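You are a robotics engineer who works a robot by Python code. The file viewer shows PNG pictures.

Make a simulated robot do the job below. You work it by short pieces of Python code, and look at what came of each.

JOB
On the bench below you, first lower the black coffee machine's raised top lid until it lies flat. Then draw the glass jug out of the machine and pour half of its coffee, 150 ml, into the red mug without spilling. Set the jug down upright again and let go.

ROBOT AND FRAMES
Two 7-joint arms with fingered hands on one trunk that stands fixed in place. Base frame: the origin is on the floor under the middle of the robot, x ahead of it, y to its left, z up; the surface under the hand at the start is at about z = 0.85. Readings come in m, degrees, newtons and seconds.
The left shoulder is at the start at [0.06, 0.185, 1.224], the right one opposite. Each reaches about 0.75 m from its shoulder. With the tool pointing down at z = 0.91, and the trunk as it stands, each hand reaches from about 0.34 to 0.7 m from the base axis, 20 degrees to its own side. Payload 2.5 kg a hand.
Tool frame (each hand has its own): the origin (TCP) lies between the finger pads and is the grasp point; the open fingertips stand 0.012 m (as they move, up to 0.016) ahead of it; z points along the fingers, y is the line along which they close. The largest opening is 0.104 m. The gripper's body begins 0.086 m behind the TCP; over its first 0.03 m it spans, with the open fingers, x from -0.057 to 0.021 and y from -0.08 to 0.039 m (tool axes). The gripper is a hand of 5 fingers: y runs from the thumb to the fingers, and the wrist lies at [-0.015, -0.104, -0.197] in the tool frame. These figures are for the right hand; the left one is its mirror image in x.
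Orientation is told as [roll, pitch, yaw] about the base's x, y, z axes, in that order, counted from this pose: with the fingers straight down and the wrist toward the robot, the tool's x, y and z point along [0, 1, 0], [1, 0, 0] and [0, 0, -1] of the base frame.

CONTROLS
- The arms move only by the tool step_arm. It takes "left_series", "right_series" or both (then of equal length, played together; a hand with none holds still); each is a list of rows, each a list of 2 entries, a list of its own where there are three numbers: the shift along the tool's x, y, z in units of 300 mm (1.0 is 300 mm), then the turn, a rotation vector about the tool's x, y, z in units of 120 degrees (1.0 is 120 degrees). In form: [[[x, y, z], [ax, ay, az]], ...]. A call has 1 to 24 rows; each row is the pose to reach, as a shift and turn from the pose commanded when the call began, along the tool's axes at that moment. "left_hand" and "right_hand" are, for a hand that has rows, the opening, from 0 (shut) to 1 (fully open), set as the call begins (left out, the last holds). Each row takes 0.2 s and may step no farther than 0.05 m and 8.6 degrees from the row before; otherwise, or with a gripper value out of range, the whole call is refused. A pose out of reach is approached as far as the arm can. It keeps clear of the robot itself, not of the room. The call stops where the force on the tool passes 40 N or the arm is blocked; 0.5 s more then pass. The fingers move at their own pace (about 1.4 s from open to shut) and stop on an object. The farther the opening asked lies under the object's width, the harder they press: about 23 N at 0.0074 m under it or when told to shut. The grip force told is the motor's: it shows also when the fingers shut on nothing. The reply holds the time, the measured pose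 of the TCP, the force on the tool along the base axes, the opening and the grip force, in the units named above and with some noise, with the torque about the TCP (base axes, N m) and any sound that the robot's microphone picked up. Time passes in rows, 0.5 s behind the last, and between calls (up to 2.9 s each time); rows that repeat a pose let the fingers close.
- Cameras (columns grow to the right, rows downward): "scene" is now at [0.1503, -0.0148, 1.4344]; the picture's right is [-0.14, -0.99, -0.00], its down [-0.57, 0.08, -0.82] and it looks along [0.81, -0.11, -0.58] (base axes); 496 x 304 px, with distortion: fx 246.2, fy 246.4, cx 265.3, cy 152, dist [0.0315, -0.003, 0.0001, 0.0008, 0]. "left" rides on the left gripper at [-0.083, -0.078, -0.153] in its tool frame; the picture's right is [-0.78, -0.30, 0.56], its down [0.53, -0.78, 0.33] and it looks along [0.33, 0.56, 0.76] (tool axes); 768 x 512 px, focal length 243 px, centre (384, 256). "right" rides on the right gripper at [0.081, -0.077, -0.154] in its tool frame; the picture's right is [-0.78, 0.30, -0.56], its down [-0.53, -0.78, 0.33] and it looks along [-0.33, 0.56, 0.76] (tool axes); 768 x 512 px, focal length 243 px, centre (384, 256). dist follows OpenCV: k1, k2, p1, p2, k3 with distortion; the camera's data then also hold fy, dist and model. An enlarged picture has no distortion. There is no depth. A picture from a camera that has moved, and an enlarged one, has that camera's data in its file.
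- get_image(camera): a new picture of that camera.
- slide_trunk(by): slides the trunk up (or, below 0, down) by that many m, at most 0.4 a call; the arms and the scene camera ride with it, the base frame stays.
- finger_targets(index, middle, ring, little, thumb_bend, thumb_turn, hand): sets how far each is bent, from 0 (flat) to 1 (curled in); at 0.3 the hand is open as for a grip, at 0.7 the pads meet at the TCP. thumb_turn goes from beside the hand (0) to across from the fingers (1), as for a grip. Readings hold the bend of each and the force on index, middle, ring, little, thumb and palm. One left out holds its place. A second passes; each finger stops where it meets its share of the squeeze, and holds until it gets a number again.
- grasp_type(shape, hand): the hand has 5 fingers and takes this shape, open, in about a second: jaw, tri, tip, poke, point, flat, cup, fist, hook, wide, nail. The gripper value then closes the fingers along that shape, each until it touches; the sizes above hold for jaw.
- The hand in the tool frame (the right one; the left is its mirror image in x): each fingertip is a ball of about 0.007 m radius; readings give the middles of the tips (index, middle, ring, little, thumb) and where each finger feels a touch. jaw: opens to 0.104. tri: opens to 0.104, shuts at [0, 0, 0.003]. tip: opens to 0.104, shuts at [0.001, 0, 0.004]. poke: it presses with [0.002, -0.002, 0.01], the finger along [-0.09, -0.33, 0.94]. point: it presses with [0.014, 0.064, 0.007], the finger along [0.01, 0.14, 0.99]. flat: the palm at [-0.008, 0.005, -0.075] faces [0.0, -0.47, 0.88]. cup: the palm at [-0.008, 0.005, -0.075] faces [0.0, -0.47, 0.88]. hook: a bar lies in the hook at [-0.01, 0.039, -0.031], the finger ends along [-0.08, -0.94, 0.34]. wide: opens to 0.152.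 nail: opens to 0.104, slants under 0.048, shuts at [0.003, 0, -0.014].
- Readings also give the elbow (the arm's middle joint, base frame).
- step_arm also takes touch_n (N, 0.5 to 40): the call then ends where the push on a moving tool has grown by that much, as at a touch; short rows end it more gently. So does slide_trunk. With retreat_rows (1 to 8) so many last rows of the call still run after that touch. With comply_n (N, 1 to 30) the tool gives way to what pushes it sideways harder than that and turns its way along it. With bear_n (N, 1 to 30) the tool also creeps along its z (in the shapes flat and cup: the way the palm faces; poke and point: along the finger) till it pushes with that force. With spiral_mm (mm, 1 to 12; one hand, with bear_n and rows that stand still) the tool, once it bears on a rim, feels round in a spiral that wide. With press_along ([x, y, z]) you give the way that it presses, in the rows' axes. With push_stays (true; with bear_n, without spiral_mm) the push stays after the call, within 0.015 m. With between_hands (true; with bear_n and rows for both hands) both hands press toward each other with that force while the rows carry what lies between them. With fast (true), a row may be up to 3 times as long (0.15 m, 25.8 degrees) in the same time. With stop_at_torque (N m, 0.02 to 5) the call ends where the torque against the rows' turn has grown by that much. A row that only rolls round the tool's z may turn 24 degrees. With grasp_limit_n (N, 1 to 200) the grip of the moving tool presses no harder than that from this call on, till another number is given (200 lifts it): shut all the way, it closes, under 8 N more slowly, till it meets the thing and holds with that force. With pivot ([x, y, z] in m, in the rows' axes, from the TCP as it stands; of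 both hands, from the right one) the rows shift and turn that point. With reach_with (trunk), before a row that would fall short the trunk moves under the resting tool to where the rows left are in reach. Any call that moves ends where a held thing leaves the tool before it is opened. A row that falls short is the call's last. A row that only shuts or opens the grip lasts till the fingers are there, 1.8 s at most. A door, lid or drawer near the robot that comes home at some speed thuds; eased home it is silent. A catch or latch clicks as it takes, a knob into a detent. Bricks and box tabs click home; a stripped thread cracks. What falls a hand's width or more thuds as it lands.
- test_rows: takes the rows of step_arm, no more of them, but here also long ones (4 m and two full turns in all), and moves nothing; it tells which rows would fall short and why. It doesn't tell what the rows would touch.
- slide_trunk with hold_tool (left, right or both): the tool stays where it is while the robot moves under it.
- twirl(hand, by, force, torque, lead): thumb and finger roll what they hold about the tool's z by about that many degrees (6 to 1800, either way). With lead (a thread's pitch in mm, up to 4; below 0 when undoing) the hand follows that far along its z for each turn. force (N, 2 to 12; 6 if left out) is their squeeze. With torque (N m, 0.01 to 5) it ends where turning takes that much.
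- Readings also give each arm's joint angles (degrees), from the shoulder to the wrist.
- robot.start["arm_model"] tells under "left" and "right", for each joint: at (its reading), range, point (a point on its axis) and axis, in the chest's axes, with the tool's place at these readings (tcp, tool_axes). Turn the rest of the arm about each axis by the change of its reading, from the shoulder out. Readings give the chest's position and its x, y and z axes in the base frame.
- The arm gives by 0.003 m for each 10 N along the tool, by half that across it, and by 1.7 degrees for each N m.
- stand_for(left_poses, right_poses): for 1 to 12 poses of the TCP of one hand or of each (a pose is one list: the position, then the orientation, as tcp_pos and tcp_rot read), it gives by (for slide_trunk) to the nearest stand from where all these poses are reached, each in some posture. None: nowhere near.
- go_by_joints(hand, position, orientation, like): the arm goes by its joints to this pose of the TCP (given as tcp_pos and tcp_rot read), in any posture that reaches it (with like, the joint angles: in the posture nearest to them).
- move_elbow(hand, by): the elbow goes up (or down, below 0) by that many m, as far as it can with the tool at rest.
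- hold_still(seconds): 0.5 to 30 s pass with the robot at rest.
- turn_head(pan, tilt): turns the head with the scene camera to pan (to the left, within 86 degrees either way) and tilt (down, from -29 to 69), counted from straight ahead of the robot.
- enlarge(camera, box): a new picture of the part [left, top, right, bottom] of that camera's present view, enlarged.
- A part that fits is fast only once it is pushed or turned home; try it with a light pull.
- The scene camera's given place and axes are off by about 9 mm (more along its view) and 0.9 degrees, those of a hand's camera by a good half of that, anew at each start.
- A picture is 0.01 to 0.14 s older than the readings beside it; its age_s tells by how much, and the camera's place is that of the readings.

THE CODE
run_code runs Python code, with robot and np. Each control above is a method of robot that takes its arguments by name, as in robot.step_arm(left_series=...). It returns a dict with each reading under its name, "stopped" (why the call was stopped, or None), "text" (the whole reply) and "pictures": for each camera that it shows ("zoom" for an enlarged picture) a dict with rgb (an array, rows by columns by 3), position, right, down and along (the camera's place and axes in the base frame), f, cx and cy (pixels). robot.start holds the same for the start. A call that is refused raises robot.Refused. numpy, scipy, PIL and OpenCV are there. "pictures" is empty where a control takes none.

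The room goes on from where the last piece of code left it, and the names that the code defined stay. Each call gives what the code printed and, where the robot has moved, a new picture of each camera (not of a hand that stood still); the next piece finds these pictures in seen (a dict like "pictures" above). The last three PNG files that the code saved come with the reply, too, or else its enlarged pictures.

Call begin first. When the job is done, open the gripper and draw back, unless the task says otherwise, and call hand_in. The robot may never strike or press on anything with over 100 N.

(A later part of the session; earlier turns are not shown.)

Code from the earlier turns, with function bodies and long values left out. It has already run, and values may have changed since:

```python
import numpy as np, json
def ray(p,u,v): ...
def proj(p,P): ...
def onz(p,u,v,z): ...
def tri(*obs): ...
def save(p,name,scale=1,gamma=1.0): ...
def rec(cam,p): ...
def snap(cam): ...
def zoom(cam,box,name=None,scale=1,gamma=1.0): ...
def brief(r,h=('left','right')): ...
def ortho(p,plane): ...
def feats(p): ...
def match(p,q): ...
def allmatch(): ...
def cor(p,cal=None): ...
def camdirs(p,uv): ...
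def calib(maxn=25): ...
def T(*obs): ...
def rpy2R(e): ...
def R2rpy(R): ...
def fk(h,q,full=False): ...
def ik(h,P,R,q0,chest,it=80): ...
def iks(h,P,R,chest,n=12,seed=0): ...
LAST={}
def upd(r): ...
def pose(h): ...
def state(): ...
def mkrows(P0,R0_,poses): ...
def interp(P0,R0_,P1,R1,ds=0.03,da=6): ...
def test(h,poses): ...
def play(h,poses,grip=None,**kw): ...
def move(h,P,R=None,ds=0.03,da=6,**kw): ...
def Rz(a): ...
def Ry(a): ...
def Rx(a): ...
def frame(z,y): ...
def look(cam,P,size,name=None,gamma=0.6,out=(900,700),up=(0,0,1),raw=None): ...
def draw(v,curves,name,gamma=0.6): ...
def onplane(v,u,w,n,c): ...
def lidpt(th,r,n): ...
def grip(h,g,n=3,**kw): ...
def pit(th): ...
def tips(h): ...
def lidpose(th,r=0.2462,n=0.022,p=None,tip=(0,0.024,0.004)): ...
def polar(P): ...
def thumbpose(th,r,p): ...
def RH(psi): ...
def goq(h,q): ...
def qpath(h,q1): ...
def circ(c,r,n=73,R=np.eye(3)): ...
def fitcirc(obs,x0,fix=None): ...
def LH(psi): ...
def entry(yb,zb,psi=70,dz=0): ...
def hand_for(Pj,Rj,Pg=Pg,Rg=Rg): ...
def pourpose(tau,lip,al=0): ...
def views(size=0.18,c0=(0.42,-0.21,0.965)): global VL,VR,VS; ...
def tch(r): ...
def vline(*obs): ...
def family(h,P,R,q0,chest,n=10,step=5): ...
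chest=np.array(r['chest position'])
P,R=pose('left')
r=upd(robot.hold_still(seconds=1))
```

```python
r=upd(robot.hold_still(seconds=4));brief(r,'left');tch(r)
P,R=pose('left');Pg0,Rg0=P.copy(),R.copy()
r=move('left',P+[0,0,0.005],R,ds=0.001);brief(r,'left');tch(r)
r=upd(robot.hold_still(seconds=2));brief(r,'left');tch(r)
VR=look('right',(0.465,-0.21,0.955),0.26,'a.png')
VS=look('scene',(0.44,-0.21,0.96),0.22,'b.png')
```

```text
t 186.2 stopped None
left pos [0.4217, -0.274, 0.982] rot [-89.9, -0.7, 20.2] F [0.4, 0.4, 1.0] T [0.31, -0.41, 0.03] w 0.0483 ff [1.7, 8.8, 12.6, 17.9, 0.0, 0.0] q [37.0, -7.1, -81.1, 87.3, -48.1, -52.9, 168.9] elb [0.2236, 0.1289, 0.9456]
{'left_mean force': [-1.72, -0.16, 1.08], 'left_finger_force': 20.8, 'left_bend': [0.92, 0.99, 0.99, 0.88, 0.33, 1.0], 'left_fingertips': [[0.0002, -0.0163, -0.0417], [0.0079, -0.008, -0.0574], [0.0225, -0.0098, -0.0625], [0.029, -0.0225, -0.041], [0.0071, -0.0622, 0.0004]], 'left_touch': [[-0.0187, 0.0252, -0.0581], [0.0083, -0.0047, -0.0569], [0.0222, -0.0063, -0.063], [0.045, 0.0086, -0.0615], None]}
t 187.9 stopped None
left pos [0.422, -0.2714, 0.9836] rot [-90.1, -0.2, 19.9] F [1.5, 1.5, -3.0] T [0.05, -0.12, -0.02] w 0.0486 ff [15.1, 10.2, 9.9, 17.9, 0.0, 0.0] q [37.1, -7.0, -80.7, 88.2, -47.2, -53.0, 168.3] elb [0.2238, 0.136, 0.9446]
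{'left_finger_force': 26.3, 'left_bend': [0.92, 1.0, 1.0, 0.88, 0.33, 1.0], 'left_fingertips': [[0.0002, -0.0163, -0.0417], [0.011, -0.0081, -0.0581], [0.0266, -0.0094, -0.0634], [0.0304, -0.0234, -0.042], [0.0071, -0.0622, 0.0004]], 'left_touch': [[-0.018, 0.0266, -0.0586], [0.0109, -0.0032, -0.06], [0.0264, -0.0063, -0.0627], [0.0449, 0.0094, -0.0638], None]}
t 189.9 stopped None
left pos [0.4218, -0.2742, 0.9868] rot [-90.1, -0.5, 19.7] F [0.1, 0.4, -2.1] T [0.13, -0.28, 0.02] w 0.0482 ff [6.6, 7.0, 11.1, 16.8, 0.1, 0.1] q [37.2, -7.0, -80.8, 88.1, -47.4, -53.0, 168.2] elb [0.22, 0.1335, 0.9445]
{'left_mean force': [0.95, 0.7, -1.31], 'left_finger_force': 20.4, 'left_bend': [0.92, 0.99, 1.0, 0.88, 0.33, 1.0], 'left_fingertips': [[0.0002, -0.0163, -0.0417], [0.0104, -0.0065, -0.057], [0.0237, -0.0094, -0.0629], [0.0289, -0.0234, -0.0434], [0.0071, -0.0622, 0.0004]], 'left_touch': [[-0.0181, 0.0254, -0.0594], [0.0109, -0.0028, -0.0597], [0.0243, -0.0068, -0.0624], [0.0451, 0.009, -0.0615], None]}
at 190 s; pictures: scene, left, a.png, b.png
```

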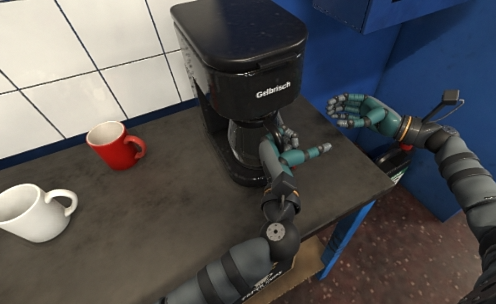

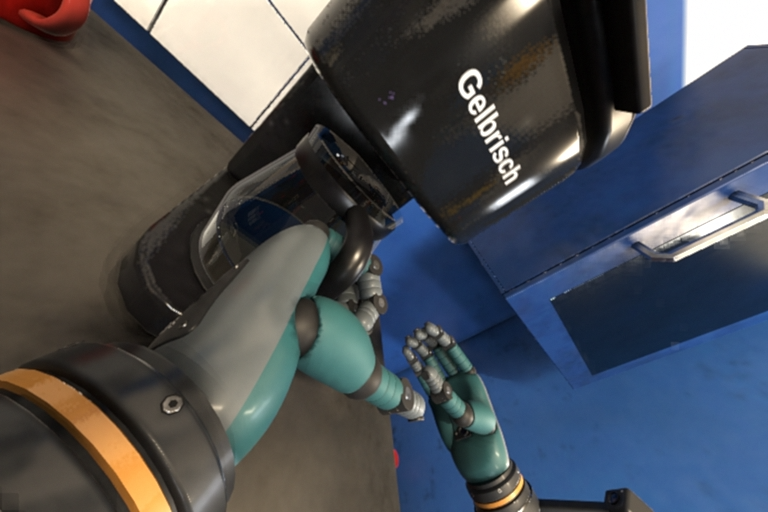

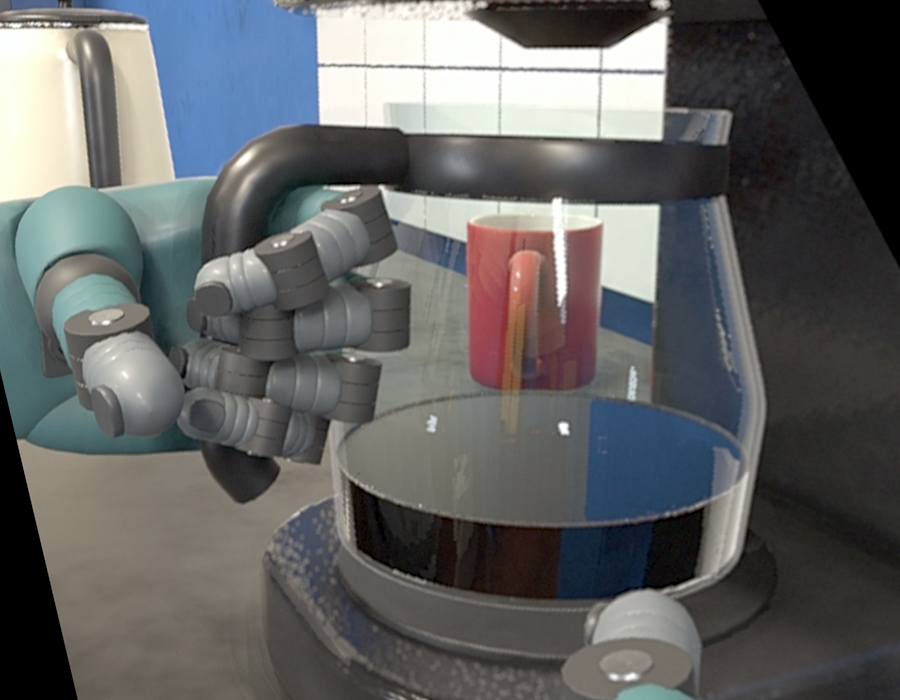

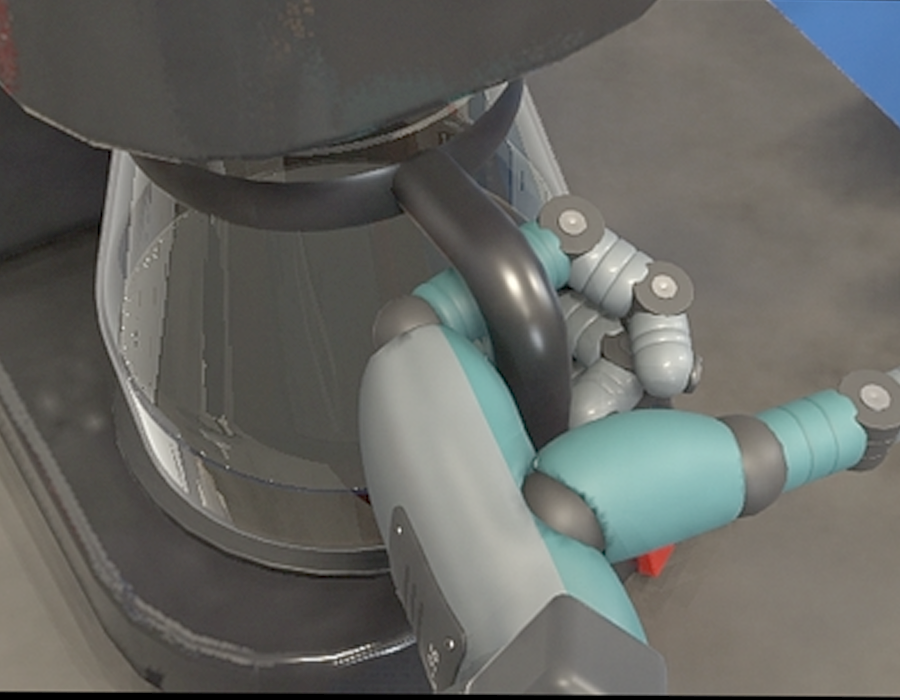

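```python
def about(P,R,c,Rr,d=(0,0,0)): return np.array(c)+Rr@(P-np.array(c))+np.array(d),Rr@R
P,R=pose('left');P[2]=0.986
c=np.array([0.425,-0.21,1.0])
for k in (1,2,3):
    r=move('left',*about(P,R,c,Ry(-2*k),[0,0,0.0005*k]),ds=0.001,da=0.5)
    r=upd(robot.hold_still(seconds=2));brief(r,'left');tch(r)
    if r['left_mean force'][2]<-5: break
VR=look('right',(0.465,-0.21,0.955),0.26,'a.png')
VS=look('scene',(0.44,-0.21,0.96),0.22,'b.png')
```

```text
t 193.2 stopped None
left pos [0.4209, -0.2729, 0.9851] rot [-90.8, -1.9, 19.9] F [-1.1, 0.4, -0.1] T [0.02, -0.17, 0.03] w 0.0478 ff [3.8, 2.6, 11.7, 11.3, 0.0, 0.0] q [37.5, -7.0, -81.7, 86.7, -50.0, -52.6, 170.5] elb [0.2217, 0.1312, 0.9459]
{'left_mean force': [-0.67, 0.04, -1.77], 'left_finger_force': 15.2, 'left_bend': [0.92, 0.98, 1.0, 0.89, 0.33, 1.0], 'left_fingertips': [[0.0006, -0.0159, -0.0416], [0.0091, -0.0044, -0.055], [0.023, -0.0089, -0.0635], [0.0289, -0.0232, -0.0435], [0.0071, -0.0622, 0.0004]], 'left_touch': [[-0.0181, 0.0239, -0.0604], [0.0092, -0.0011, -0.0588], [0.0239, -0.0046, -0.0644], [0.0445, 0.009, -0.0631], None]}
t 196.7 stopped None
left pos [0.4243, -0.2742, 0.9869] rot [-92.0, -3.8, 19.8] F [0.0, 0.7, -3.6] T [-0.28, 0.09, -0.06] w 0.0484 ff [5.2, 1.1, 5.0, 2.0, 0.0, 0.1] q [37.5, -7.1, -82.0, 85.3, -53.4, -51.5, 173.0] elb [0.2217, 0.1312, 0.9459]
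{'left_mean force': [0.15, 0.16, -4.78], 'left_finger_force': 6.3, 'left_bend': [0.92, 1.0, 1.0, 0.89, 0.33, 1.0], 'left_fingertips': [[-0.0005, -0.0161, -0.0434], [0.0073, -0.0074, -0.0581], [0.0226, -0.0095, -0.063], [0.0293, -0.0238, -0.0438], [0.0071, -0.0622, 0.0004]], 'left_touch': [[-0.0158, 0.0218, -0.0609], [0.0066, -0.0063, -0.0513], [0.0233, -0.0047, -0.0649], [0.0453, 0.0083, -0.0671], None]}
t 200.2 stopped None
left pos [0.4232, -0.2741, 0.986] rot [-92.1, -6.1, 19.7] F [0.5, -0.4, 0.0] T [-0.33, 0.14, -0.01] w 0.0496 ff [6.1, 0.1, 2.9, 0.4, 0.0, 0.9] q [37.7, -7.0, -82.6, 84.4, -56.1, -51.2, 173.9] elb [0.2235, 0.132, 0.9446]
{'left_mean force': [-0.01, 0.05, -0.02], 'left_finger_force': 5.2, 'left_bend': [0.93, 1.0, 0.99, 0.93, 0.33, 1.0], 'left_fingertips': [[-0.0003, -0.0143, -0.0435], [0.009, -0.007, -0.0586], [0.0258, -0.0084, -0.0621], [0.0306, -0.0283, -0.0521], [0.0071, -0.0622, 0.0004]], 'left_touch': [[-0.0179, 0.0239, -0.0601], None, [0.027, -0.006, -0.0627], [0.048, 0.0067, -0.0694], None]}
at 200 s; pictures: scene, left, a.png, b.png
```

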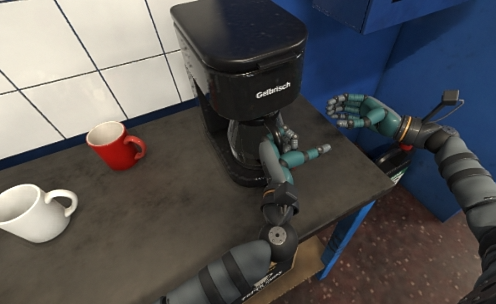

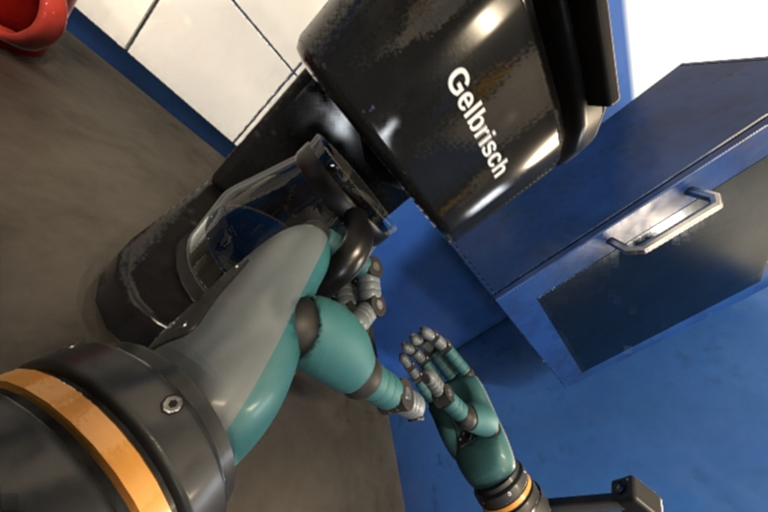

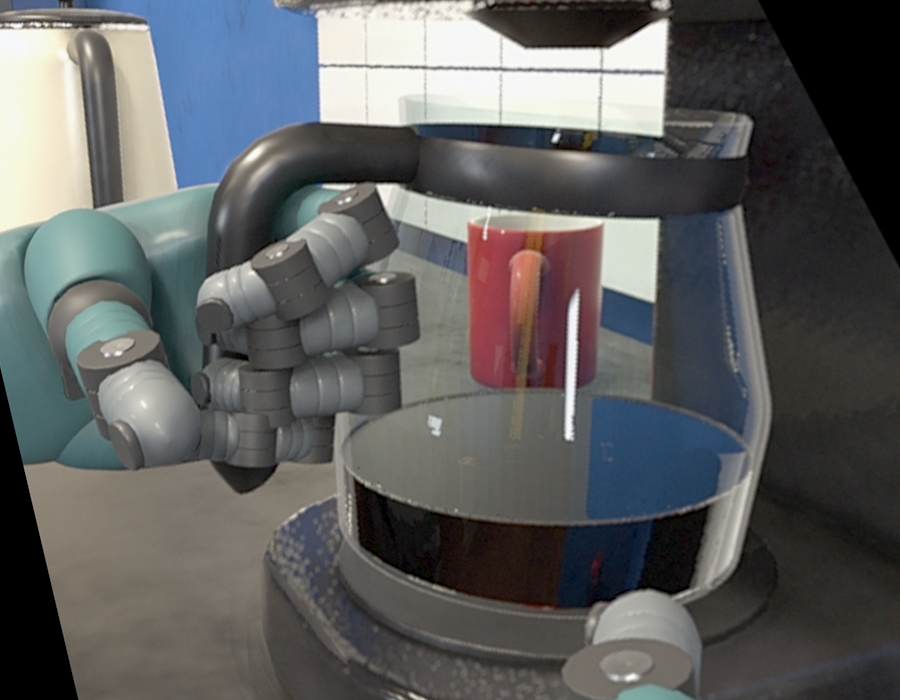

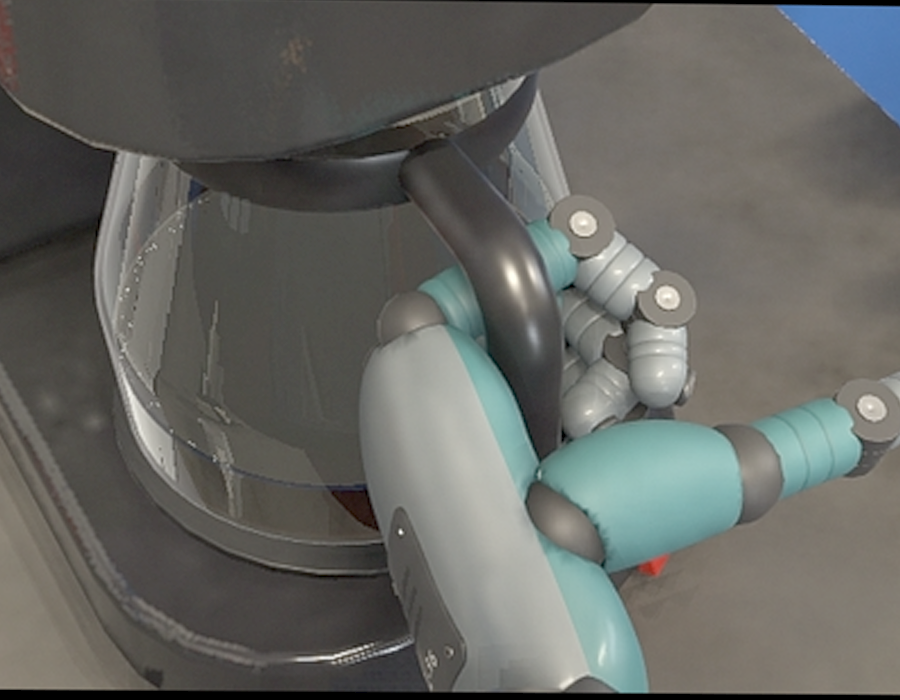

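```python
r=move('left',Pg0+[-0.002,0.003,-0.001],Ry(-2)@Rg0,ds=0.001,da=0.5);brief(r,'left');tch(r)
r=upd(robot.slide_trunk(by=-0.03,hold_tool='both'));brief(r);chest=np.array(r['chest position']);print(chest)
r=upd(robot.hold_still(seconds=2));brief(r,'left');tch(r)
for tb in (0.6,0.75):
    r=upd(robot.finger_targets(thumb_bend=tb,thumb_turn=1.0,hand='left'));brief(r,'left');tch(r)
VR=look('right',(0.43,-0.22,0.96),0.18,'a.png')
VS=look('scene',(0.41,-0.23,0.96),0.18,'b.png')
```

```text
t 202.2 stopped None
left pos [0.4203, -0.2712, 0.9828] rot [-90.7, -3.0, 20.1] F [0.5, -0.5, 0.1] T [-0.26, -0.15, -0.08] w 0.0506 ff [1.3, 0.0, 1.7, 3.5, 0.0, 1.4] q [36.5, -6.7, -81.7, 87.0, -51.9, -52.6, 170.2] elb [0.2227, 0.1313, 0.9426]
{'left_finger_force': 4.0, 'left_bend': [0.93, 1.0, 0.99, 0.93, 0.3, 1.0], 'left_fingertips': [[0.0002, -0.0155, -0.0451], [0.009, -0.007, -0.0586], [0.0249, -0.0082, -0.0623], [0.0318, -0.0273, -0.0527], [0.0114, -0.0623, -0.0006]], 'left_touch': [[-0.0186, 0.0244, -0.0616], None, [0.0276, -0.0052, -0.062], [0.0448, 0.0064, -0.0677], None]}
t 203.3 stopped None
left pos [0.4204, -0.271, 0.9829] rot [-90.8, -2.7, 20.3] F [0.7, 0.6, 0.3] T [-0.3, -0.05, -0.02] w 0.0518 ff [3.3, 0.0, 2.1, 1.7, 0.0, 1.7] q [38.4, -7.1, -79.7, 91.6, -46.1, -54.8, 163.8] elb [0.2277, 0.1333, 0.9194]
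right pos [0.4504, -0.3906, 0.955] rot [90.1, 0.1, -20.1] F [-0.6, -0.2, 0.6] T [0.02, -0.02, -0.01] w 0.0515 ff [0.1, 0.0, 0.0, 0.0, 0.1, 0.0] q [-3.9, 50.7, 22.1, 69.6, 138.0, -62.5, -0.5] elb [0.0656, -0.4009, 0.959]
[ 0.0038 -0.0046  1.1244]
t 205.3 stopped None
left pos [0.4203, -0.271, 0.9825] rot [-90.6, -2.8, 20.2] F [0.6, -0.2, 0.5] T [-0.24, -0.12, -0.02] w 0.0518 ff [2.8, 0.0, 2.3, 1.9, 0.0, 1.7] q [38.3, -7.2, -79.7, 91.5, -46.2, -54.8, 163.8] elb [0.2281, 0.1322, 0.918]
{'left_mean force': [0.43, -0.04, 0.15], 'left_finger_force': 4.7, 'left_bend': [0.94, 1.0, 1.0, 0.93, 0.33, 1.0], 'left_fingertips': [[0.002, -0.0143, -0.0473], [0.0101, -0.0056, -0.0584], [0.0259, -0.0112, -0.0637], [0.0319, -0.0283, -0.0527], [0.0172, -0.0611, -0.0008]], 'left_touch': [[-0.0194, 0.0256, -0.0606], None, [0.0274, -0.0069, -0.0623], [0.0457, 0.0066, -0.0677], None]}
t 206.6 stopped None
left pos [0.4204, -0.2709, 0.9825] rot [-90.5, -2.8, 20.4] F [-0.1, 0.1, 0.4] T [-0.27, -0.1, -0.03] w 0.0382 ff [3.4, 0.1, 2.5, 2.1, 0.0, 2.3] q [38.3, -7.2, -79.7, 91.5, -46.1, -54.9, 163.7] elb [0.2281, 0.1322, 0.918]
{'left_mean force': [0.03, -0.09, -0.21], 'left_finger_force': 5.6, 'left_bend': [0.94, 1.0, 1.0, 0.93, 0.41, 1.0], 'left_fingertips': [[0.002, -0.0143, -0.0473], [0.0101, -0.0056, -0.0584], [0.0259, -0.0112, -0.0637], [0.032, -0.0278, -0.0541], [0.0015, -0.0279, 0.0048]], 'left_touch': [[-0.0191, 0.0254, -0.0612], None, [0.0281, -0.0078, -0.0636], [0.0455, 0.0068, -0.0692], None]}
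t 207.6 stopped None
left pos [0.4205, -0.2709, 0.9824] rot [-90.5, -2.8, 20.4] F [-0.2, -0.6, 0.3] T [-0.23, -0.1, 0.0] w 0.0336 ff [5.7, 0.0, 2.2, 3.0, 0.1, 2.4] q [38.3, -7.2, -79.7, 91.5, -46.1, -54.9, 163.7] elb [0.2283, 0.1312, 0.9204]
{'left_mean force': [-0.33, -0.12, 0.02], 'left_finger_force': 7.0, 'left_bend': [0.94, 1.0, 1.0, 0.93, 0.72, 1.0], 'left_fingertips': [[0.001, -0.0107, -0.0475], [0.0101, -0.0056, -0.0584], [0.027, -0.0111, -0.0648], [0.032, -0.0278, -0.0541], [-0.0008, -0.0053, 0.0006]], 'left_touch': [[-0.0194, 0.0259, -0.0609], None, [0.029, -0.0086, -0.0613], [0.0473, 0.0067, -0.0691], None]}
at 208 s; pictures: scene, left, a.png, b.png
```

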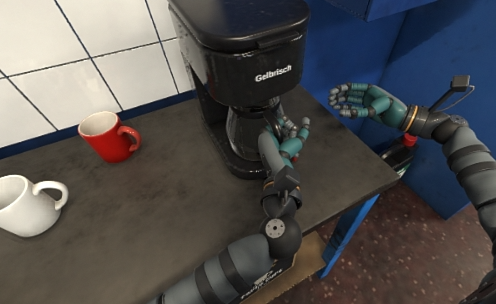

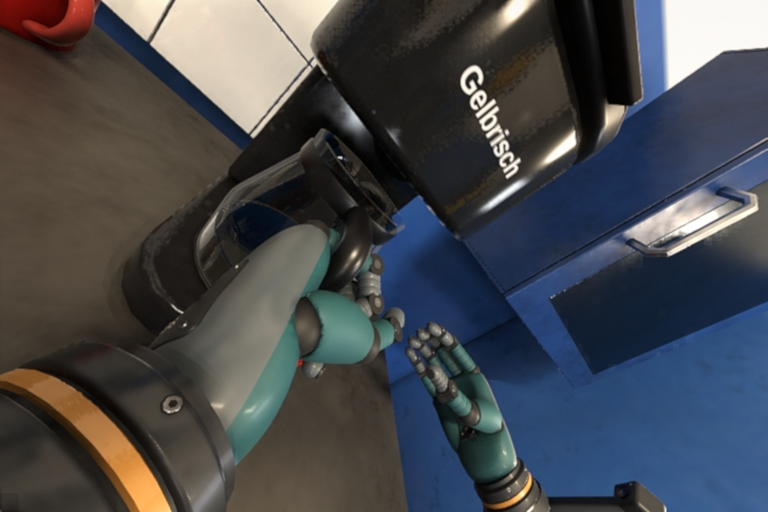

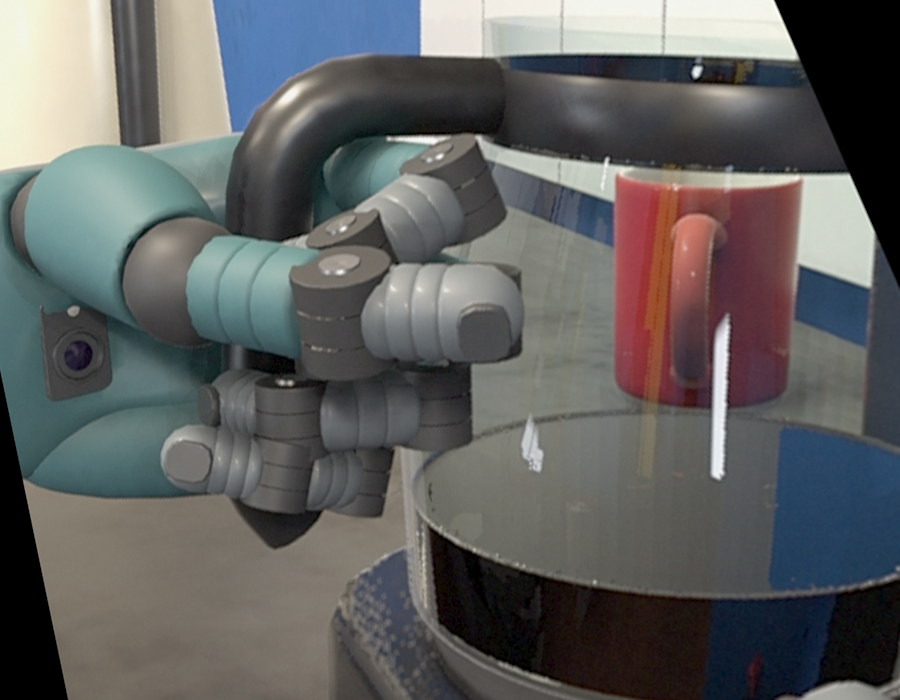

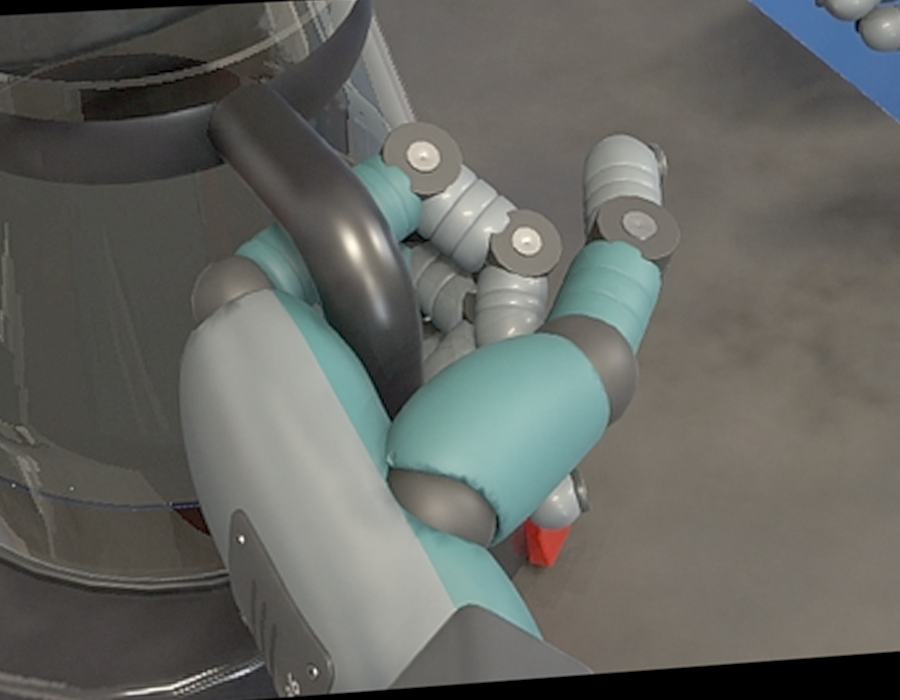

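```python
r=upd(robot.finger_targets(thumb_bend=1.0,hand='left'));brief(r,'left');tch(r)
r=upd(robot.hold_still(seconds=3));brief(r,'left');tch(r)
VR=look('right',(0.43,-0.22,0.96),0.18,'a.png')
VS=look('scene',(0.41,-0.23,0.96),0.18,'b.png')
```

```text
t 208.9 stopped None
left pos [0.4206, -0.2709, 0.9823] rot [-90.7, -2.8, 20.2] F [-0.8, 0.7, -0.2] T [-0.24, -0.09, -0.05] w 0.0287 ff [5.8, 0.0, 1.5, 3.1, 0.1, 2.6] q [38.3, -7.1, -79.7, 91.5, -46.0, -54.8, 163.7] elb [0.2283, 0.1312, 0.9204]
{'left_mean force': [0.06, -0.01, 0.0], 'left_finger_force': 6.5, 'left_bend': [0.94, 1.0, 1.0, 0.93, 0.81, 0.93], 'left_fingertips': [[-0.0001, -0.0101, -0.0462], [0.0104, -0.0046, -0.0576], [0.0253, -0.01, -0.0628], [0.031, -0.0285, -0.0528], [-0.0074, 0.0123, -0.0098]], 'left_touch': [[-0.0197, 0.0268, -0.0613], None, [0.026, -0.0068, -0.0631], [0.0478, 0.0078, -0.0684], None]}
t 211.9 stopped None
left pos [0.4202, -0.2711, 0.9823] rot [-90.7, -2.8, 20.2] F [-0.3, 0.7, 0.1] T [-0.29, -0.02, -0.02] w 0.0287 ff [5.9, 0.0, 4.2, 3.7, 0.1, 3.1] q [38.3, -7.2, -79.7, 91.5, -46.0, -54.8, 163.8] elb [0.2245, 0.1323, 0.9193]
{'left_mean force': [0.14, -0.07, -0.07], 'left_finger_force': 8.4, 'left_bend': [0.94, 1.0, 1.0, 0.93, 0.81, 0.93], 'left_fingertips': [[-0.0001, -0.0101, -0.0462], [0.0104, -0.0046, -0.0576], [0.0248, -0.0091, -0.0632], [0.0305, -0.0271, -0.053], [-0.0074, 0.0123, -0.0098]], 'left_touch': [[-0.0202, 0.0273, -0.0617], None, [0.0248, -0.005, -0.0648], [0.0469, 0.0081, -0.0682], None]}
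at 212 s; pictures: scene, left, a.png, b.png
```

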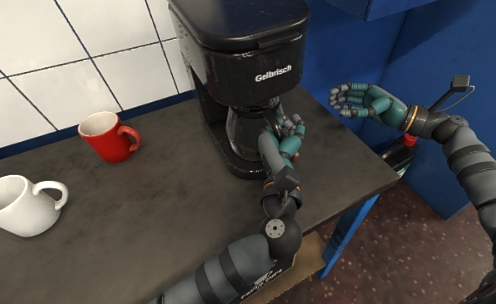

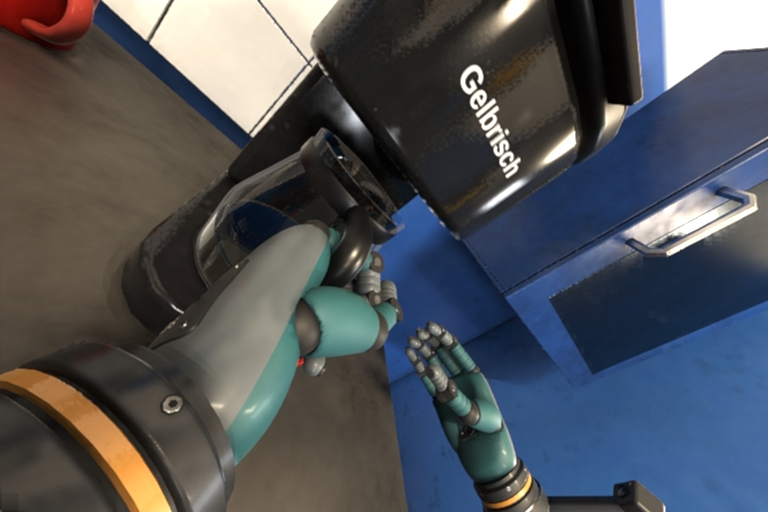

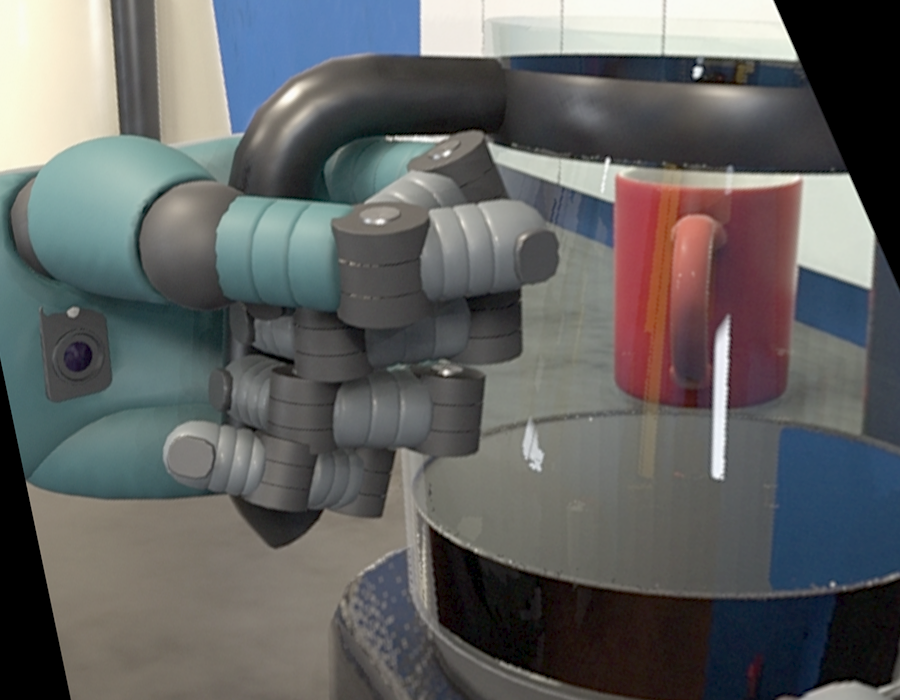

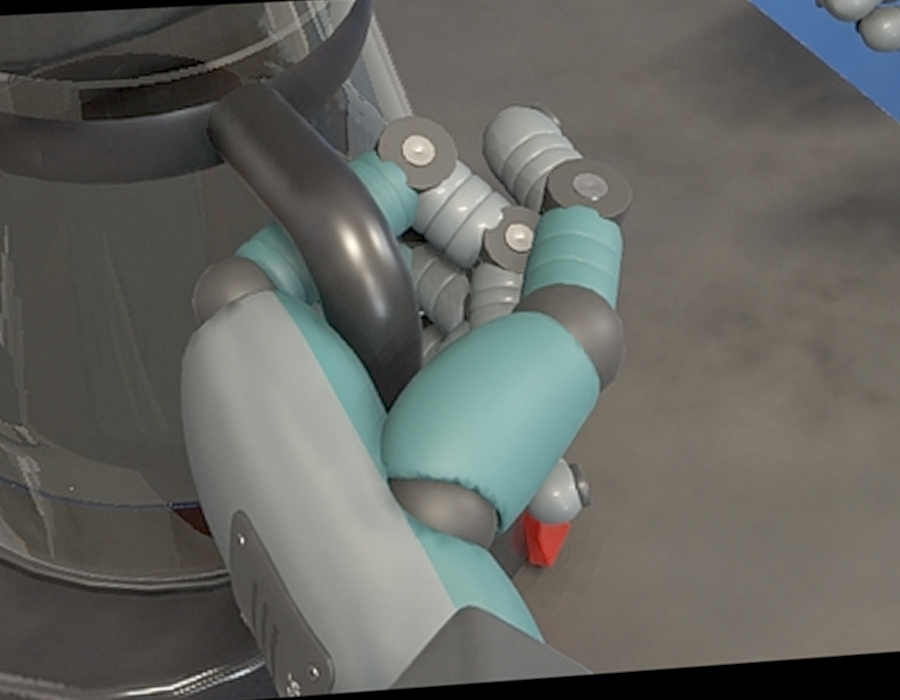

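```python
def ft(r,h='right'): print(r[h+'_shape'],r[h+'_grip_width'],r[h+'_bend'],r[h+'_fingertips'],r[h+'_finger forces'])
r=upd(robot.finger_targets(index=1,middle=1,ring=1,little=1,thumb_bend=0.3,hand='right'));r=upd(robot.hold_still(seconds=3));ft(r)
r=upd(robot.grasp_type(shape='fist',hand='right'));ft(r);r=upd(robot.hold_still(seconds=1));ft(r)
r=grip('right',0,6);ft(r)
r=upd(robot.grasp_type(shape='hook',hand='right'));r=upd(robot.hold_still(seconds=1));ft(r)
for g in (0.8,0.6,0.4,0.3,0.2,0.1,0):
    r=grip('right',g,3);ft(r)
r=upd(robot.grasp_type(shape='jaw',hand='right'));r=grip('right',0.3,4)
```

```text
fingers 0.0654 [1.0, 1.0, 1.0, 0.99, 0.34, 1.0] [[0.005, -0.0053, -0.0578], [-0.0096, -0.007, -0.0571], [-0.0247, -0.0092, -0.0636], [-0.036, -0.0114, -0.066], [-0.0045, -0.0585, 0.0011]] [0.1, 0.0, 0.1, 0.1, 0.0, 0.0]
fist 0.0 [0.97, 0.98, 0.97, 0.97, 0.87, 0.64] [[0.0061, -0.0064, -0.0545], [-0.0097, -0.0079, -0.0551], [-0.0253, -0.0092, -0.0586], [-0.0372, -0.0107, -0.0622], [0.0213, 0.019, -0.0192]] [0.0, 0.0, 0.1, 0.0, 0.0, 0.0]
fist 0.0 [1.0, 1.0, 1.0, 1.0, 0.85, 0.84] [[0.0057, -0.0046, -0.0565], [-0.0098, -0.0075, -0.0572], [-0.0241, -0.0095, -0.0616], [-0.0375, -0.0102, -0.0667], [0.0204, 0.0182, -0.0189]] [0.1, 0.0, 0.0, 0.0, 0.1, 0.0]
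fist 0.0 [1.0, 1.0, 1.0, 1.0, 0.85, 0.84] [[0.0057, -0.0046, -0.0565], [-0.0098, -0.0075, -0.0572], [-0.0241, -0.0095, -0.0616], [-0.0375, -0.0102, -0.0667], [0.0204, 0.0182, -0.0189]] [0.0, 0.1, 0.1, 0.1, 0.1, 0.1]
hook 0.0397 [0.59, 0.53, 0.58, 0.67, 0.77, 0.14] [[0.0083, 0.0336, -0.0155], [-0.0097, 0.0373, -0.0097], [-0.0275, 0.0307, -0.0154], [-0.0471, 0.0222, -0.0294], [0.0487, 0.0477, -0.0419]] [0.0, 0.0, 0.0, 0.0, 0.0, 0.0]
hook 0.032 [0.72, 0.69, 0.71, 0.74, 0.78, 0.14] [[0.0074, 0.0231, -0.0217], [-0.0099, 0.0252, -0.0154], [-0.0284, 0.0199, -0.0205], [-0.0456, 0.0131, -0.0348], [0.0487, 0.0477, -0.0419]] [0.0, 0.0, 0.1, 0.0, 0.0, 0.0]
hook 0.0238 [0.78, 0.76, 0.77, 0.8, 0.74, 0.13] [[0.0072, 0.0138, -0.0295], [-0.0106, 0.0151, -0.0248], [-0.0271, 0.011, -0.0303], [-0.0448, 0.0061, -0.0417], [0.0494, 0.0486, -0.0422]] [0.1, 0.0, 0.0, 0.1, 0.0, 0.1]
hook 0.016 [0.83, 0.82, 0.82, 0.84, 0.73, 0.13] [[0.0077, 0.0091, -0.0372], [-0.0103, 0.0093, -0.0328], [-0.0274, 0.0054, -0.0378], [-0.0439, 0.0024, -0.0488], [0.0494, 0.0486, -0.0422]] [0.0, 0.1, 0.0, 0.0, 0.0, 0.1]
hook 0.0122 [0.86, 0.85, 0.85, 0.87, 0.74, 0.13] [[0.0073, 0.007, -0.0406], [-0.0097, 0.0086, -0.0373], [-0.0276, 0.0041, -0.0417], [-0.0448, 0.0019, -0.0519], [0.0494, 0.0486, -0.0422]] [0.0, 0.0, 0.0, 0.0, 0.0, 0.0]
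hook 0.0105 [0.88, 0.87, 0.86, 0.87, 0.81, 0.13] [[0.0069, 0.0071, -0.0436], [-0.0099, 0.0051, -0.0415], [-0.0273, 0.0034, -0.0443], [-0.0434, 0.0006, -0.0524], [0.0392, 0.0524, -0.043]] [0.1, 0.0, 0.0, 0.0, 0.0, 0.1]
hook 0.0051 [0.93, 0.92, 0.91, 0.91, 0.78, 0.13] [[0.0075, 0.0041, -0.0498], [-0.01, 0.0032, -0.0478], [-0.027, 0.001, -0.051], [-0.044, -0.0001, -0.0569], [0.0449, 0.051, -0.0423]] [0.0, 0.0, 0.1, 0.1, 0.0, 0.0]
hook 0.0007 [0.97, 0.97, 0.95, 0.94, 0.83, 0.13] [[0.0076, 0.0029, -0.0549], [-0.0108, 0.0017, -0.0541], [-0.0267, -0.0013, -0.0561], [-0.0442, -0.0018, -0.0608], [0.0391, 0.0517, -0.0448]] [0.0, 0.0, 0.1, 0.0, 0.0, 0.1]
at 236 s; pictures: scene, right
```

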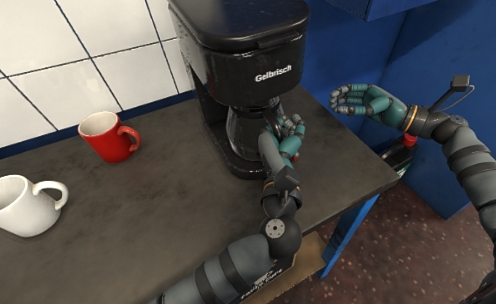

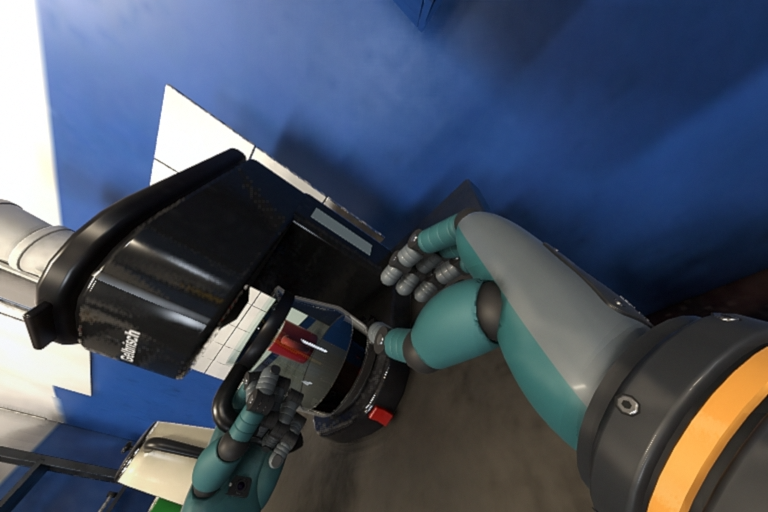

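```python
for tt in (0.75,0.55,0.35):
    r=upd(robot.finger_targets(thumb_bend=1.0,thumb_turn=tt,hand='left'));r=upd(robot.hold_still(seconds=1));brief(r,'left');tch(r)
    if r['left_finger forces'][4]>3: break
VR=look('right',(0.43,-0.22,0.97),0.18,'a.png')
VS=look('scene',(0.41,-0.23,0.97),0.18,'b.png')
```

```text
t 238.4 stopped None
left pos [0.4203, -0.271, 0.9824] rot [-90.7, -2.8, 20.2] F [0.4, -0.5, -0.6] T [-0.27, -0.06, -0.03] w 0.0384 ff [4.4, 0.1, 2.9, 2.1, 0.0, 2.0] q [38.3, -7.1, -79.7, 91.5, -46.1, -54.8, 163.8] elb [0.2245, 0.1323, 0.9193]
{'left_mean force': [0.54, -0.16, -0.05], 'left_finger_force': 5.4, 'left_bend': [0.94, 1.0, 1.0, 0.93, 0.98, 0.81], 'left_fingertips': [[0.0015, -0.0129, -0.0474], [0.0101, -0.0059, -0.0586], [0.0246, -0.0101, -0.0615], [0.0304, -0.028, -0.0532], [-0.0233, 0.0288, -0.0264]], 'left_touch': [[-0.0188, 0.0233, -0.0497], None, [0.0243, -0.0062, -0.0646], [0.0468, 0.0066, -0.0697], None]}
t 240.3 stopped None
left pos [0.4203, -0.271, 0.9824] rot [-90.7, -2.7, 20.2] F [0.3, 0.4, 0.1] T [-0.29, 0.0, -0.03] w 0.0405 ff [0.0, 0.0, 3.8, 2.1, 0.0, 2.2] q [38.3, -7.1, -79.7, 91.5, -46.1, -54.8, 163.8] elb [0.2245, 0.1323, 0.9193]
{'left_mean force': [0.55, 0.09, 0.26], 'left_finger_force': 3.4, 'left_bend': [0.94, 1.0, 1.0, 0.93, 1.0, 0.79], 'left_fingertips': [[0.0015, -0.0129, -0.0474], [0.0099, -0.0066, -0.0579], [0.0252, -0.0091, -0.063], [0.0304, -0.028, -0.0532], [-0.0249, 0.0317, -0.0306]], 'left_touch': [None, None, [0.0261, -0.0063, -0.0648], [0.0473, 0.0066, -0.0697], None]}
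t 242.4 stopped None
left pos [0.4203, -0.271, 0.9824] rot [-90.7, -2.7, 20.2] F [1.1, -0.6, 0.0] T [-0.27, -0.08, -0.04] w 0.0405 ff [0.0, 0.1, 2.8, 1.7, 0.0, 2.1] q [38.3, -7.1, -79.7, 91.5, -46.1, -54.8, 163.8] elb [0.2245, 0.1323, 0.9193]
{'left_mean force': [0.57, -0.02, -0.31], 'left_finger_force': 3.1, 'left_bend': [0.94, 1.0, 1.0, 0.93, 1.0, 0.79], 'left_fingertips': [[0.0015, -0.0129, -0.0474], [0.0099, -0.0066, -0.0579], [0.025, -0.0098, -0.0632], [0.0304, -0.028, -0.0532], [-0.0249, 0.0317, -0.0306]], 'left_touch': [None, None, [0.0249, -0.005, -0.0649], [0.0466, 0.0078, -0.069], None]}
at 242 s; pictures: scene, left, a.png, b.png
```

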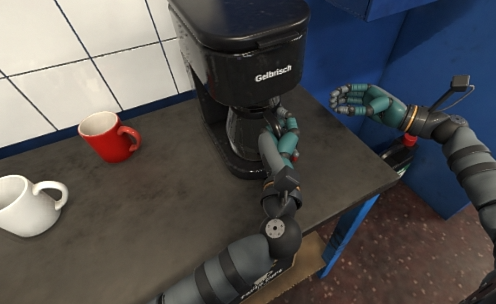

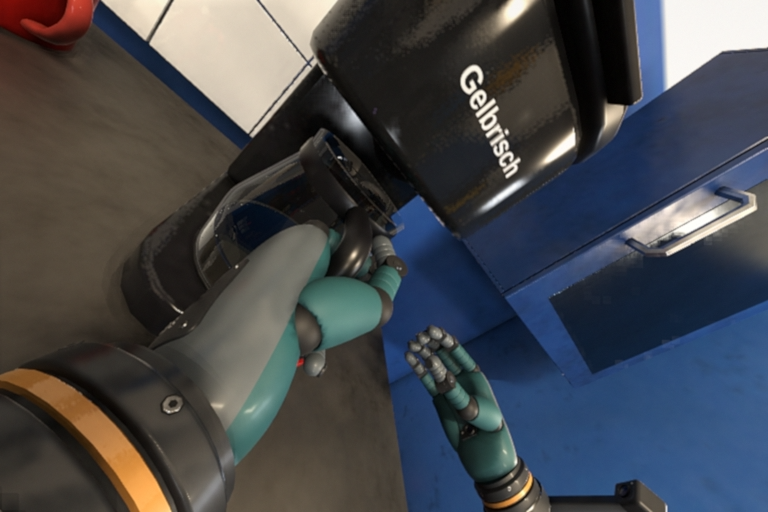

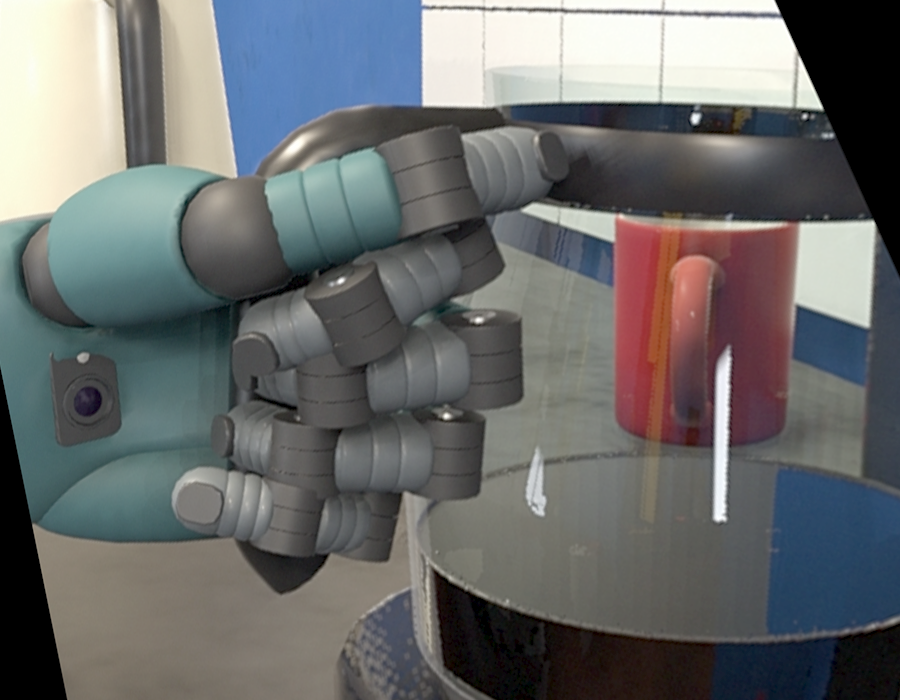

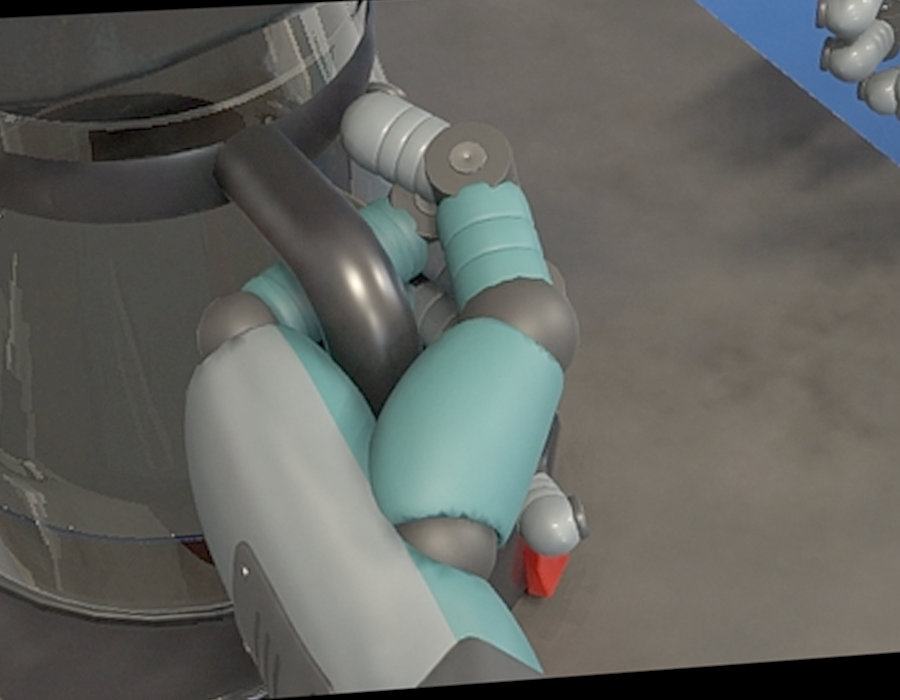

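```python
Pa,Ra=pose('left')
c=np.array([0.422,-0.211,1.0])
Rr=Ry(-7)@Rx(-4)
print(test('left',[about(Pa,Ra,c,Rr),about(Pa,Ra,c,Rr,[0,0,0.01]),about(Pa,Ra,c,Ry(-11)@Rx(-4),[0,0,0.01])]).split('\n')[0])
q=LAST['left_joint angles']
r=move('left',*about(Pa,Ra,c,Ry(-3)@Rx(-3),[0,0.004,0.001]),ds=0.001,da=0.5)
r=upd(robot.hold_still(seconds=2));brief(r,'left');tch(r)
r=move('left',*about(Pa,Ra,c,Rr,[0,0.006,0.002]),ds=0.001,da=0.5)
r=upd(robot.hold_still(seconds=2));brief(r,'left');tch(r)
r=move('left',*about(Pa,Ra,c,Rr,[0,0.006,0.008]),ds=0.001,da=0.5)
r=upd(robot.hold_still(seconds=2));brief(r,'left');tch(r)
VR=look('right',(0.465,-0.21,0.955),0.26,'a.png')
VS=look('scene',(0.45,-0.21,0.96),0.22,'b.png')
```

```text
every row is in reach
t 246.6 stopped None
left pos [0.4193, -0.2691, 0.9845] rot [-94.1, -4.3, 20.4] F [-0.5, 0.1, -0.2] T [-0.25, 0.22, 0.0] w 0.0407 ff [12.2, 0.0, 7.8, 2.7, 0.1, 2.7] q [40.2, -6.3, -82.6, 89.9, -51.2, -55.0, 171.9] elb [0.2344, 0.1353, 0.9251]
{'left_mean force': [-0.61, -0.46, 0.15], 'left_finger_force': 12.6, 'left_bend': [0.94, 1.0, 1.0, 0.95, 1.0, 0.79], 'left_fingertips': [[0.0015, -0.0129, -0.0474], [0.0099, -0.0066, -0.0579], [0.0257, -0.0088, -0.061], [0.0322, -0.0285, -0.0581], [-0.0249, 0.0317, -0.0306]], 'left_touch': [[-0.0195, 0.0239, -0.0534], None, [0.0319, 0.0311, -0.0601], [0.0456, 0.0052, -0.0682], None]}
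t 250.9 stopped None
left pos [0.422, -0.2655, 0.9896] rot [-97.1, -7.6, 20.6] F [0.3, -0.6, -6.4] T [-0.38, 0.36, -0.02] w 0.0404 ff [14.2, 0.1, 6.8, 0.0, 0.1, 3.5] q [34.0, -6.8, -77.0, 87.8, -62.0, -47.8, 172.9] elb [0.2116, 0.1355, 0.9059]
{'left_mean force': [0.09, 0.02, -5.92], 'left_finger_force': 12.2, 'left_bend': [0.94, 1.0, 1.0, 0.96, 1.0, 0.79], 'left_fingertips': [[0.0015, -0.0129, -0.0474], [0.0099, -0.0066, -0.0579], [0.0252, -0.0109, -0.0634], [0.0312, -0.0292, -0.059], [-0.0246, 0.0331, -0.0309]], 'left_touch': [[-0.0195, 0.0238, -0.0537], None, [0.025, -0.0061, -0.0661], None, None]}
t 254.4 stopped None
left pos [0.4225, -0.2665, 0.9946] rot [-97.1, -7.2, 20.7] F [-0.2, -0.4, -7.2] T [-0.46, 0.46, 0.0] w 0.0406 ff [18.5, 0.0, 11.4, 0.0, 0.1, 2.8] q [35.5, -6.9, -77.9, 88.5, -60.2, -49.2, 172.5] elb [0.2177, 0.1325, 0.9077]
{'left_mean force': [0.07, 0.15, -6.84], 'left_finger_force': 16.4, 'left_bend': [0.94, 1.0, 1.0, 0.96, 1.0, 0.79], 'left_fingertips': [[0.0015, -0.0129, -0.0474], [0.0099, -0.0066, -0.0579], [0.0251, -0.0083, -0.0627], [0.0312, -0.0292, -0.059], [-0.0246, 0.0331, -0.0309]], 'left_touch': [[-0.0182, 0.0242, -0.0549], None, [0.0333, 0.0308, -0.0618], None, None]}
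at 254 s; pictures: scene, left, a.png, b.png
```

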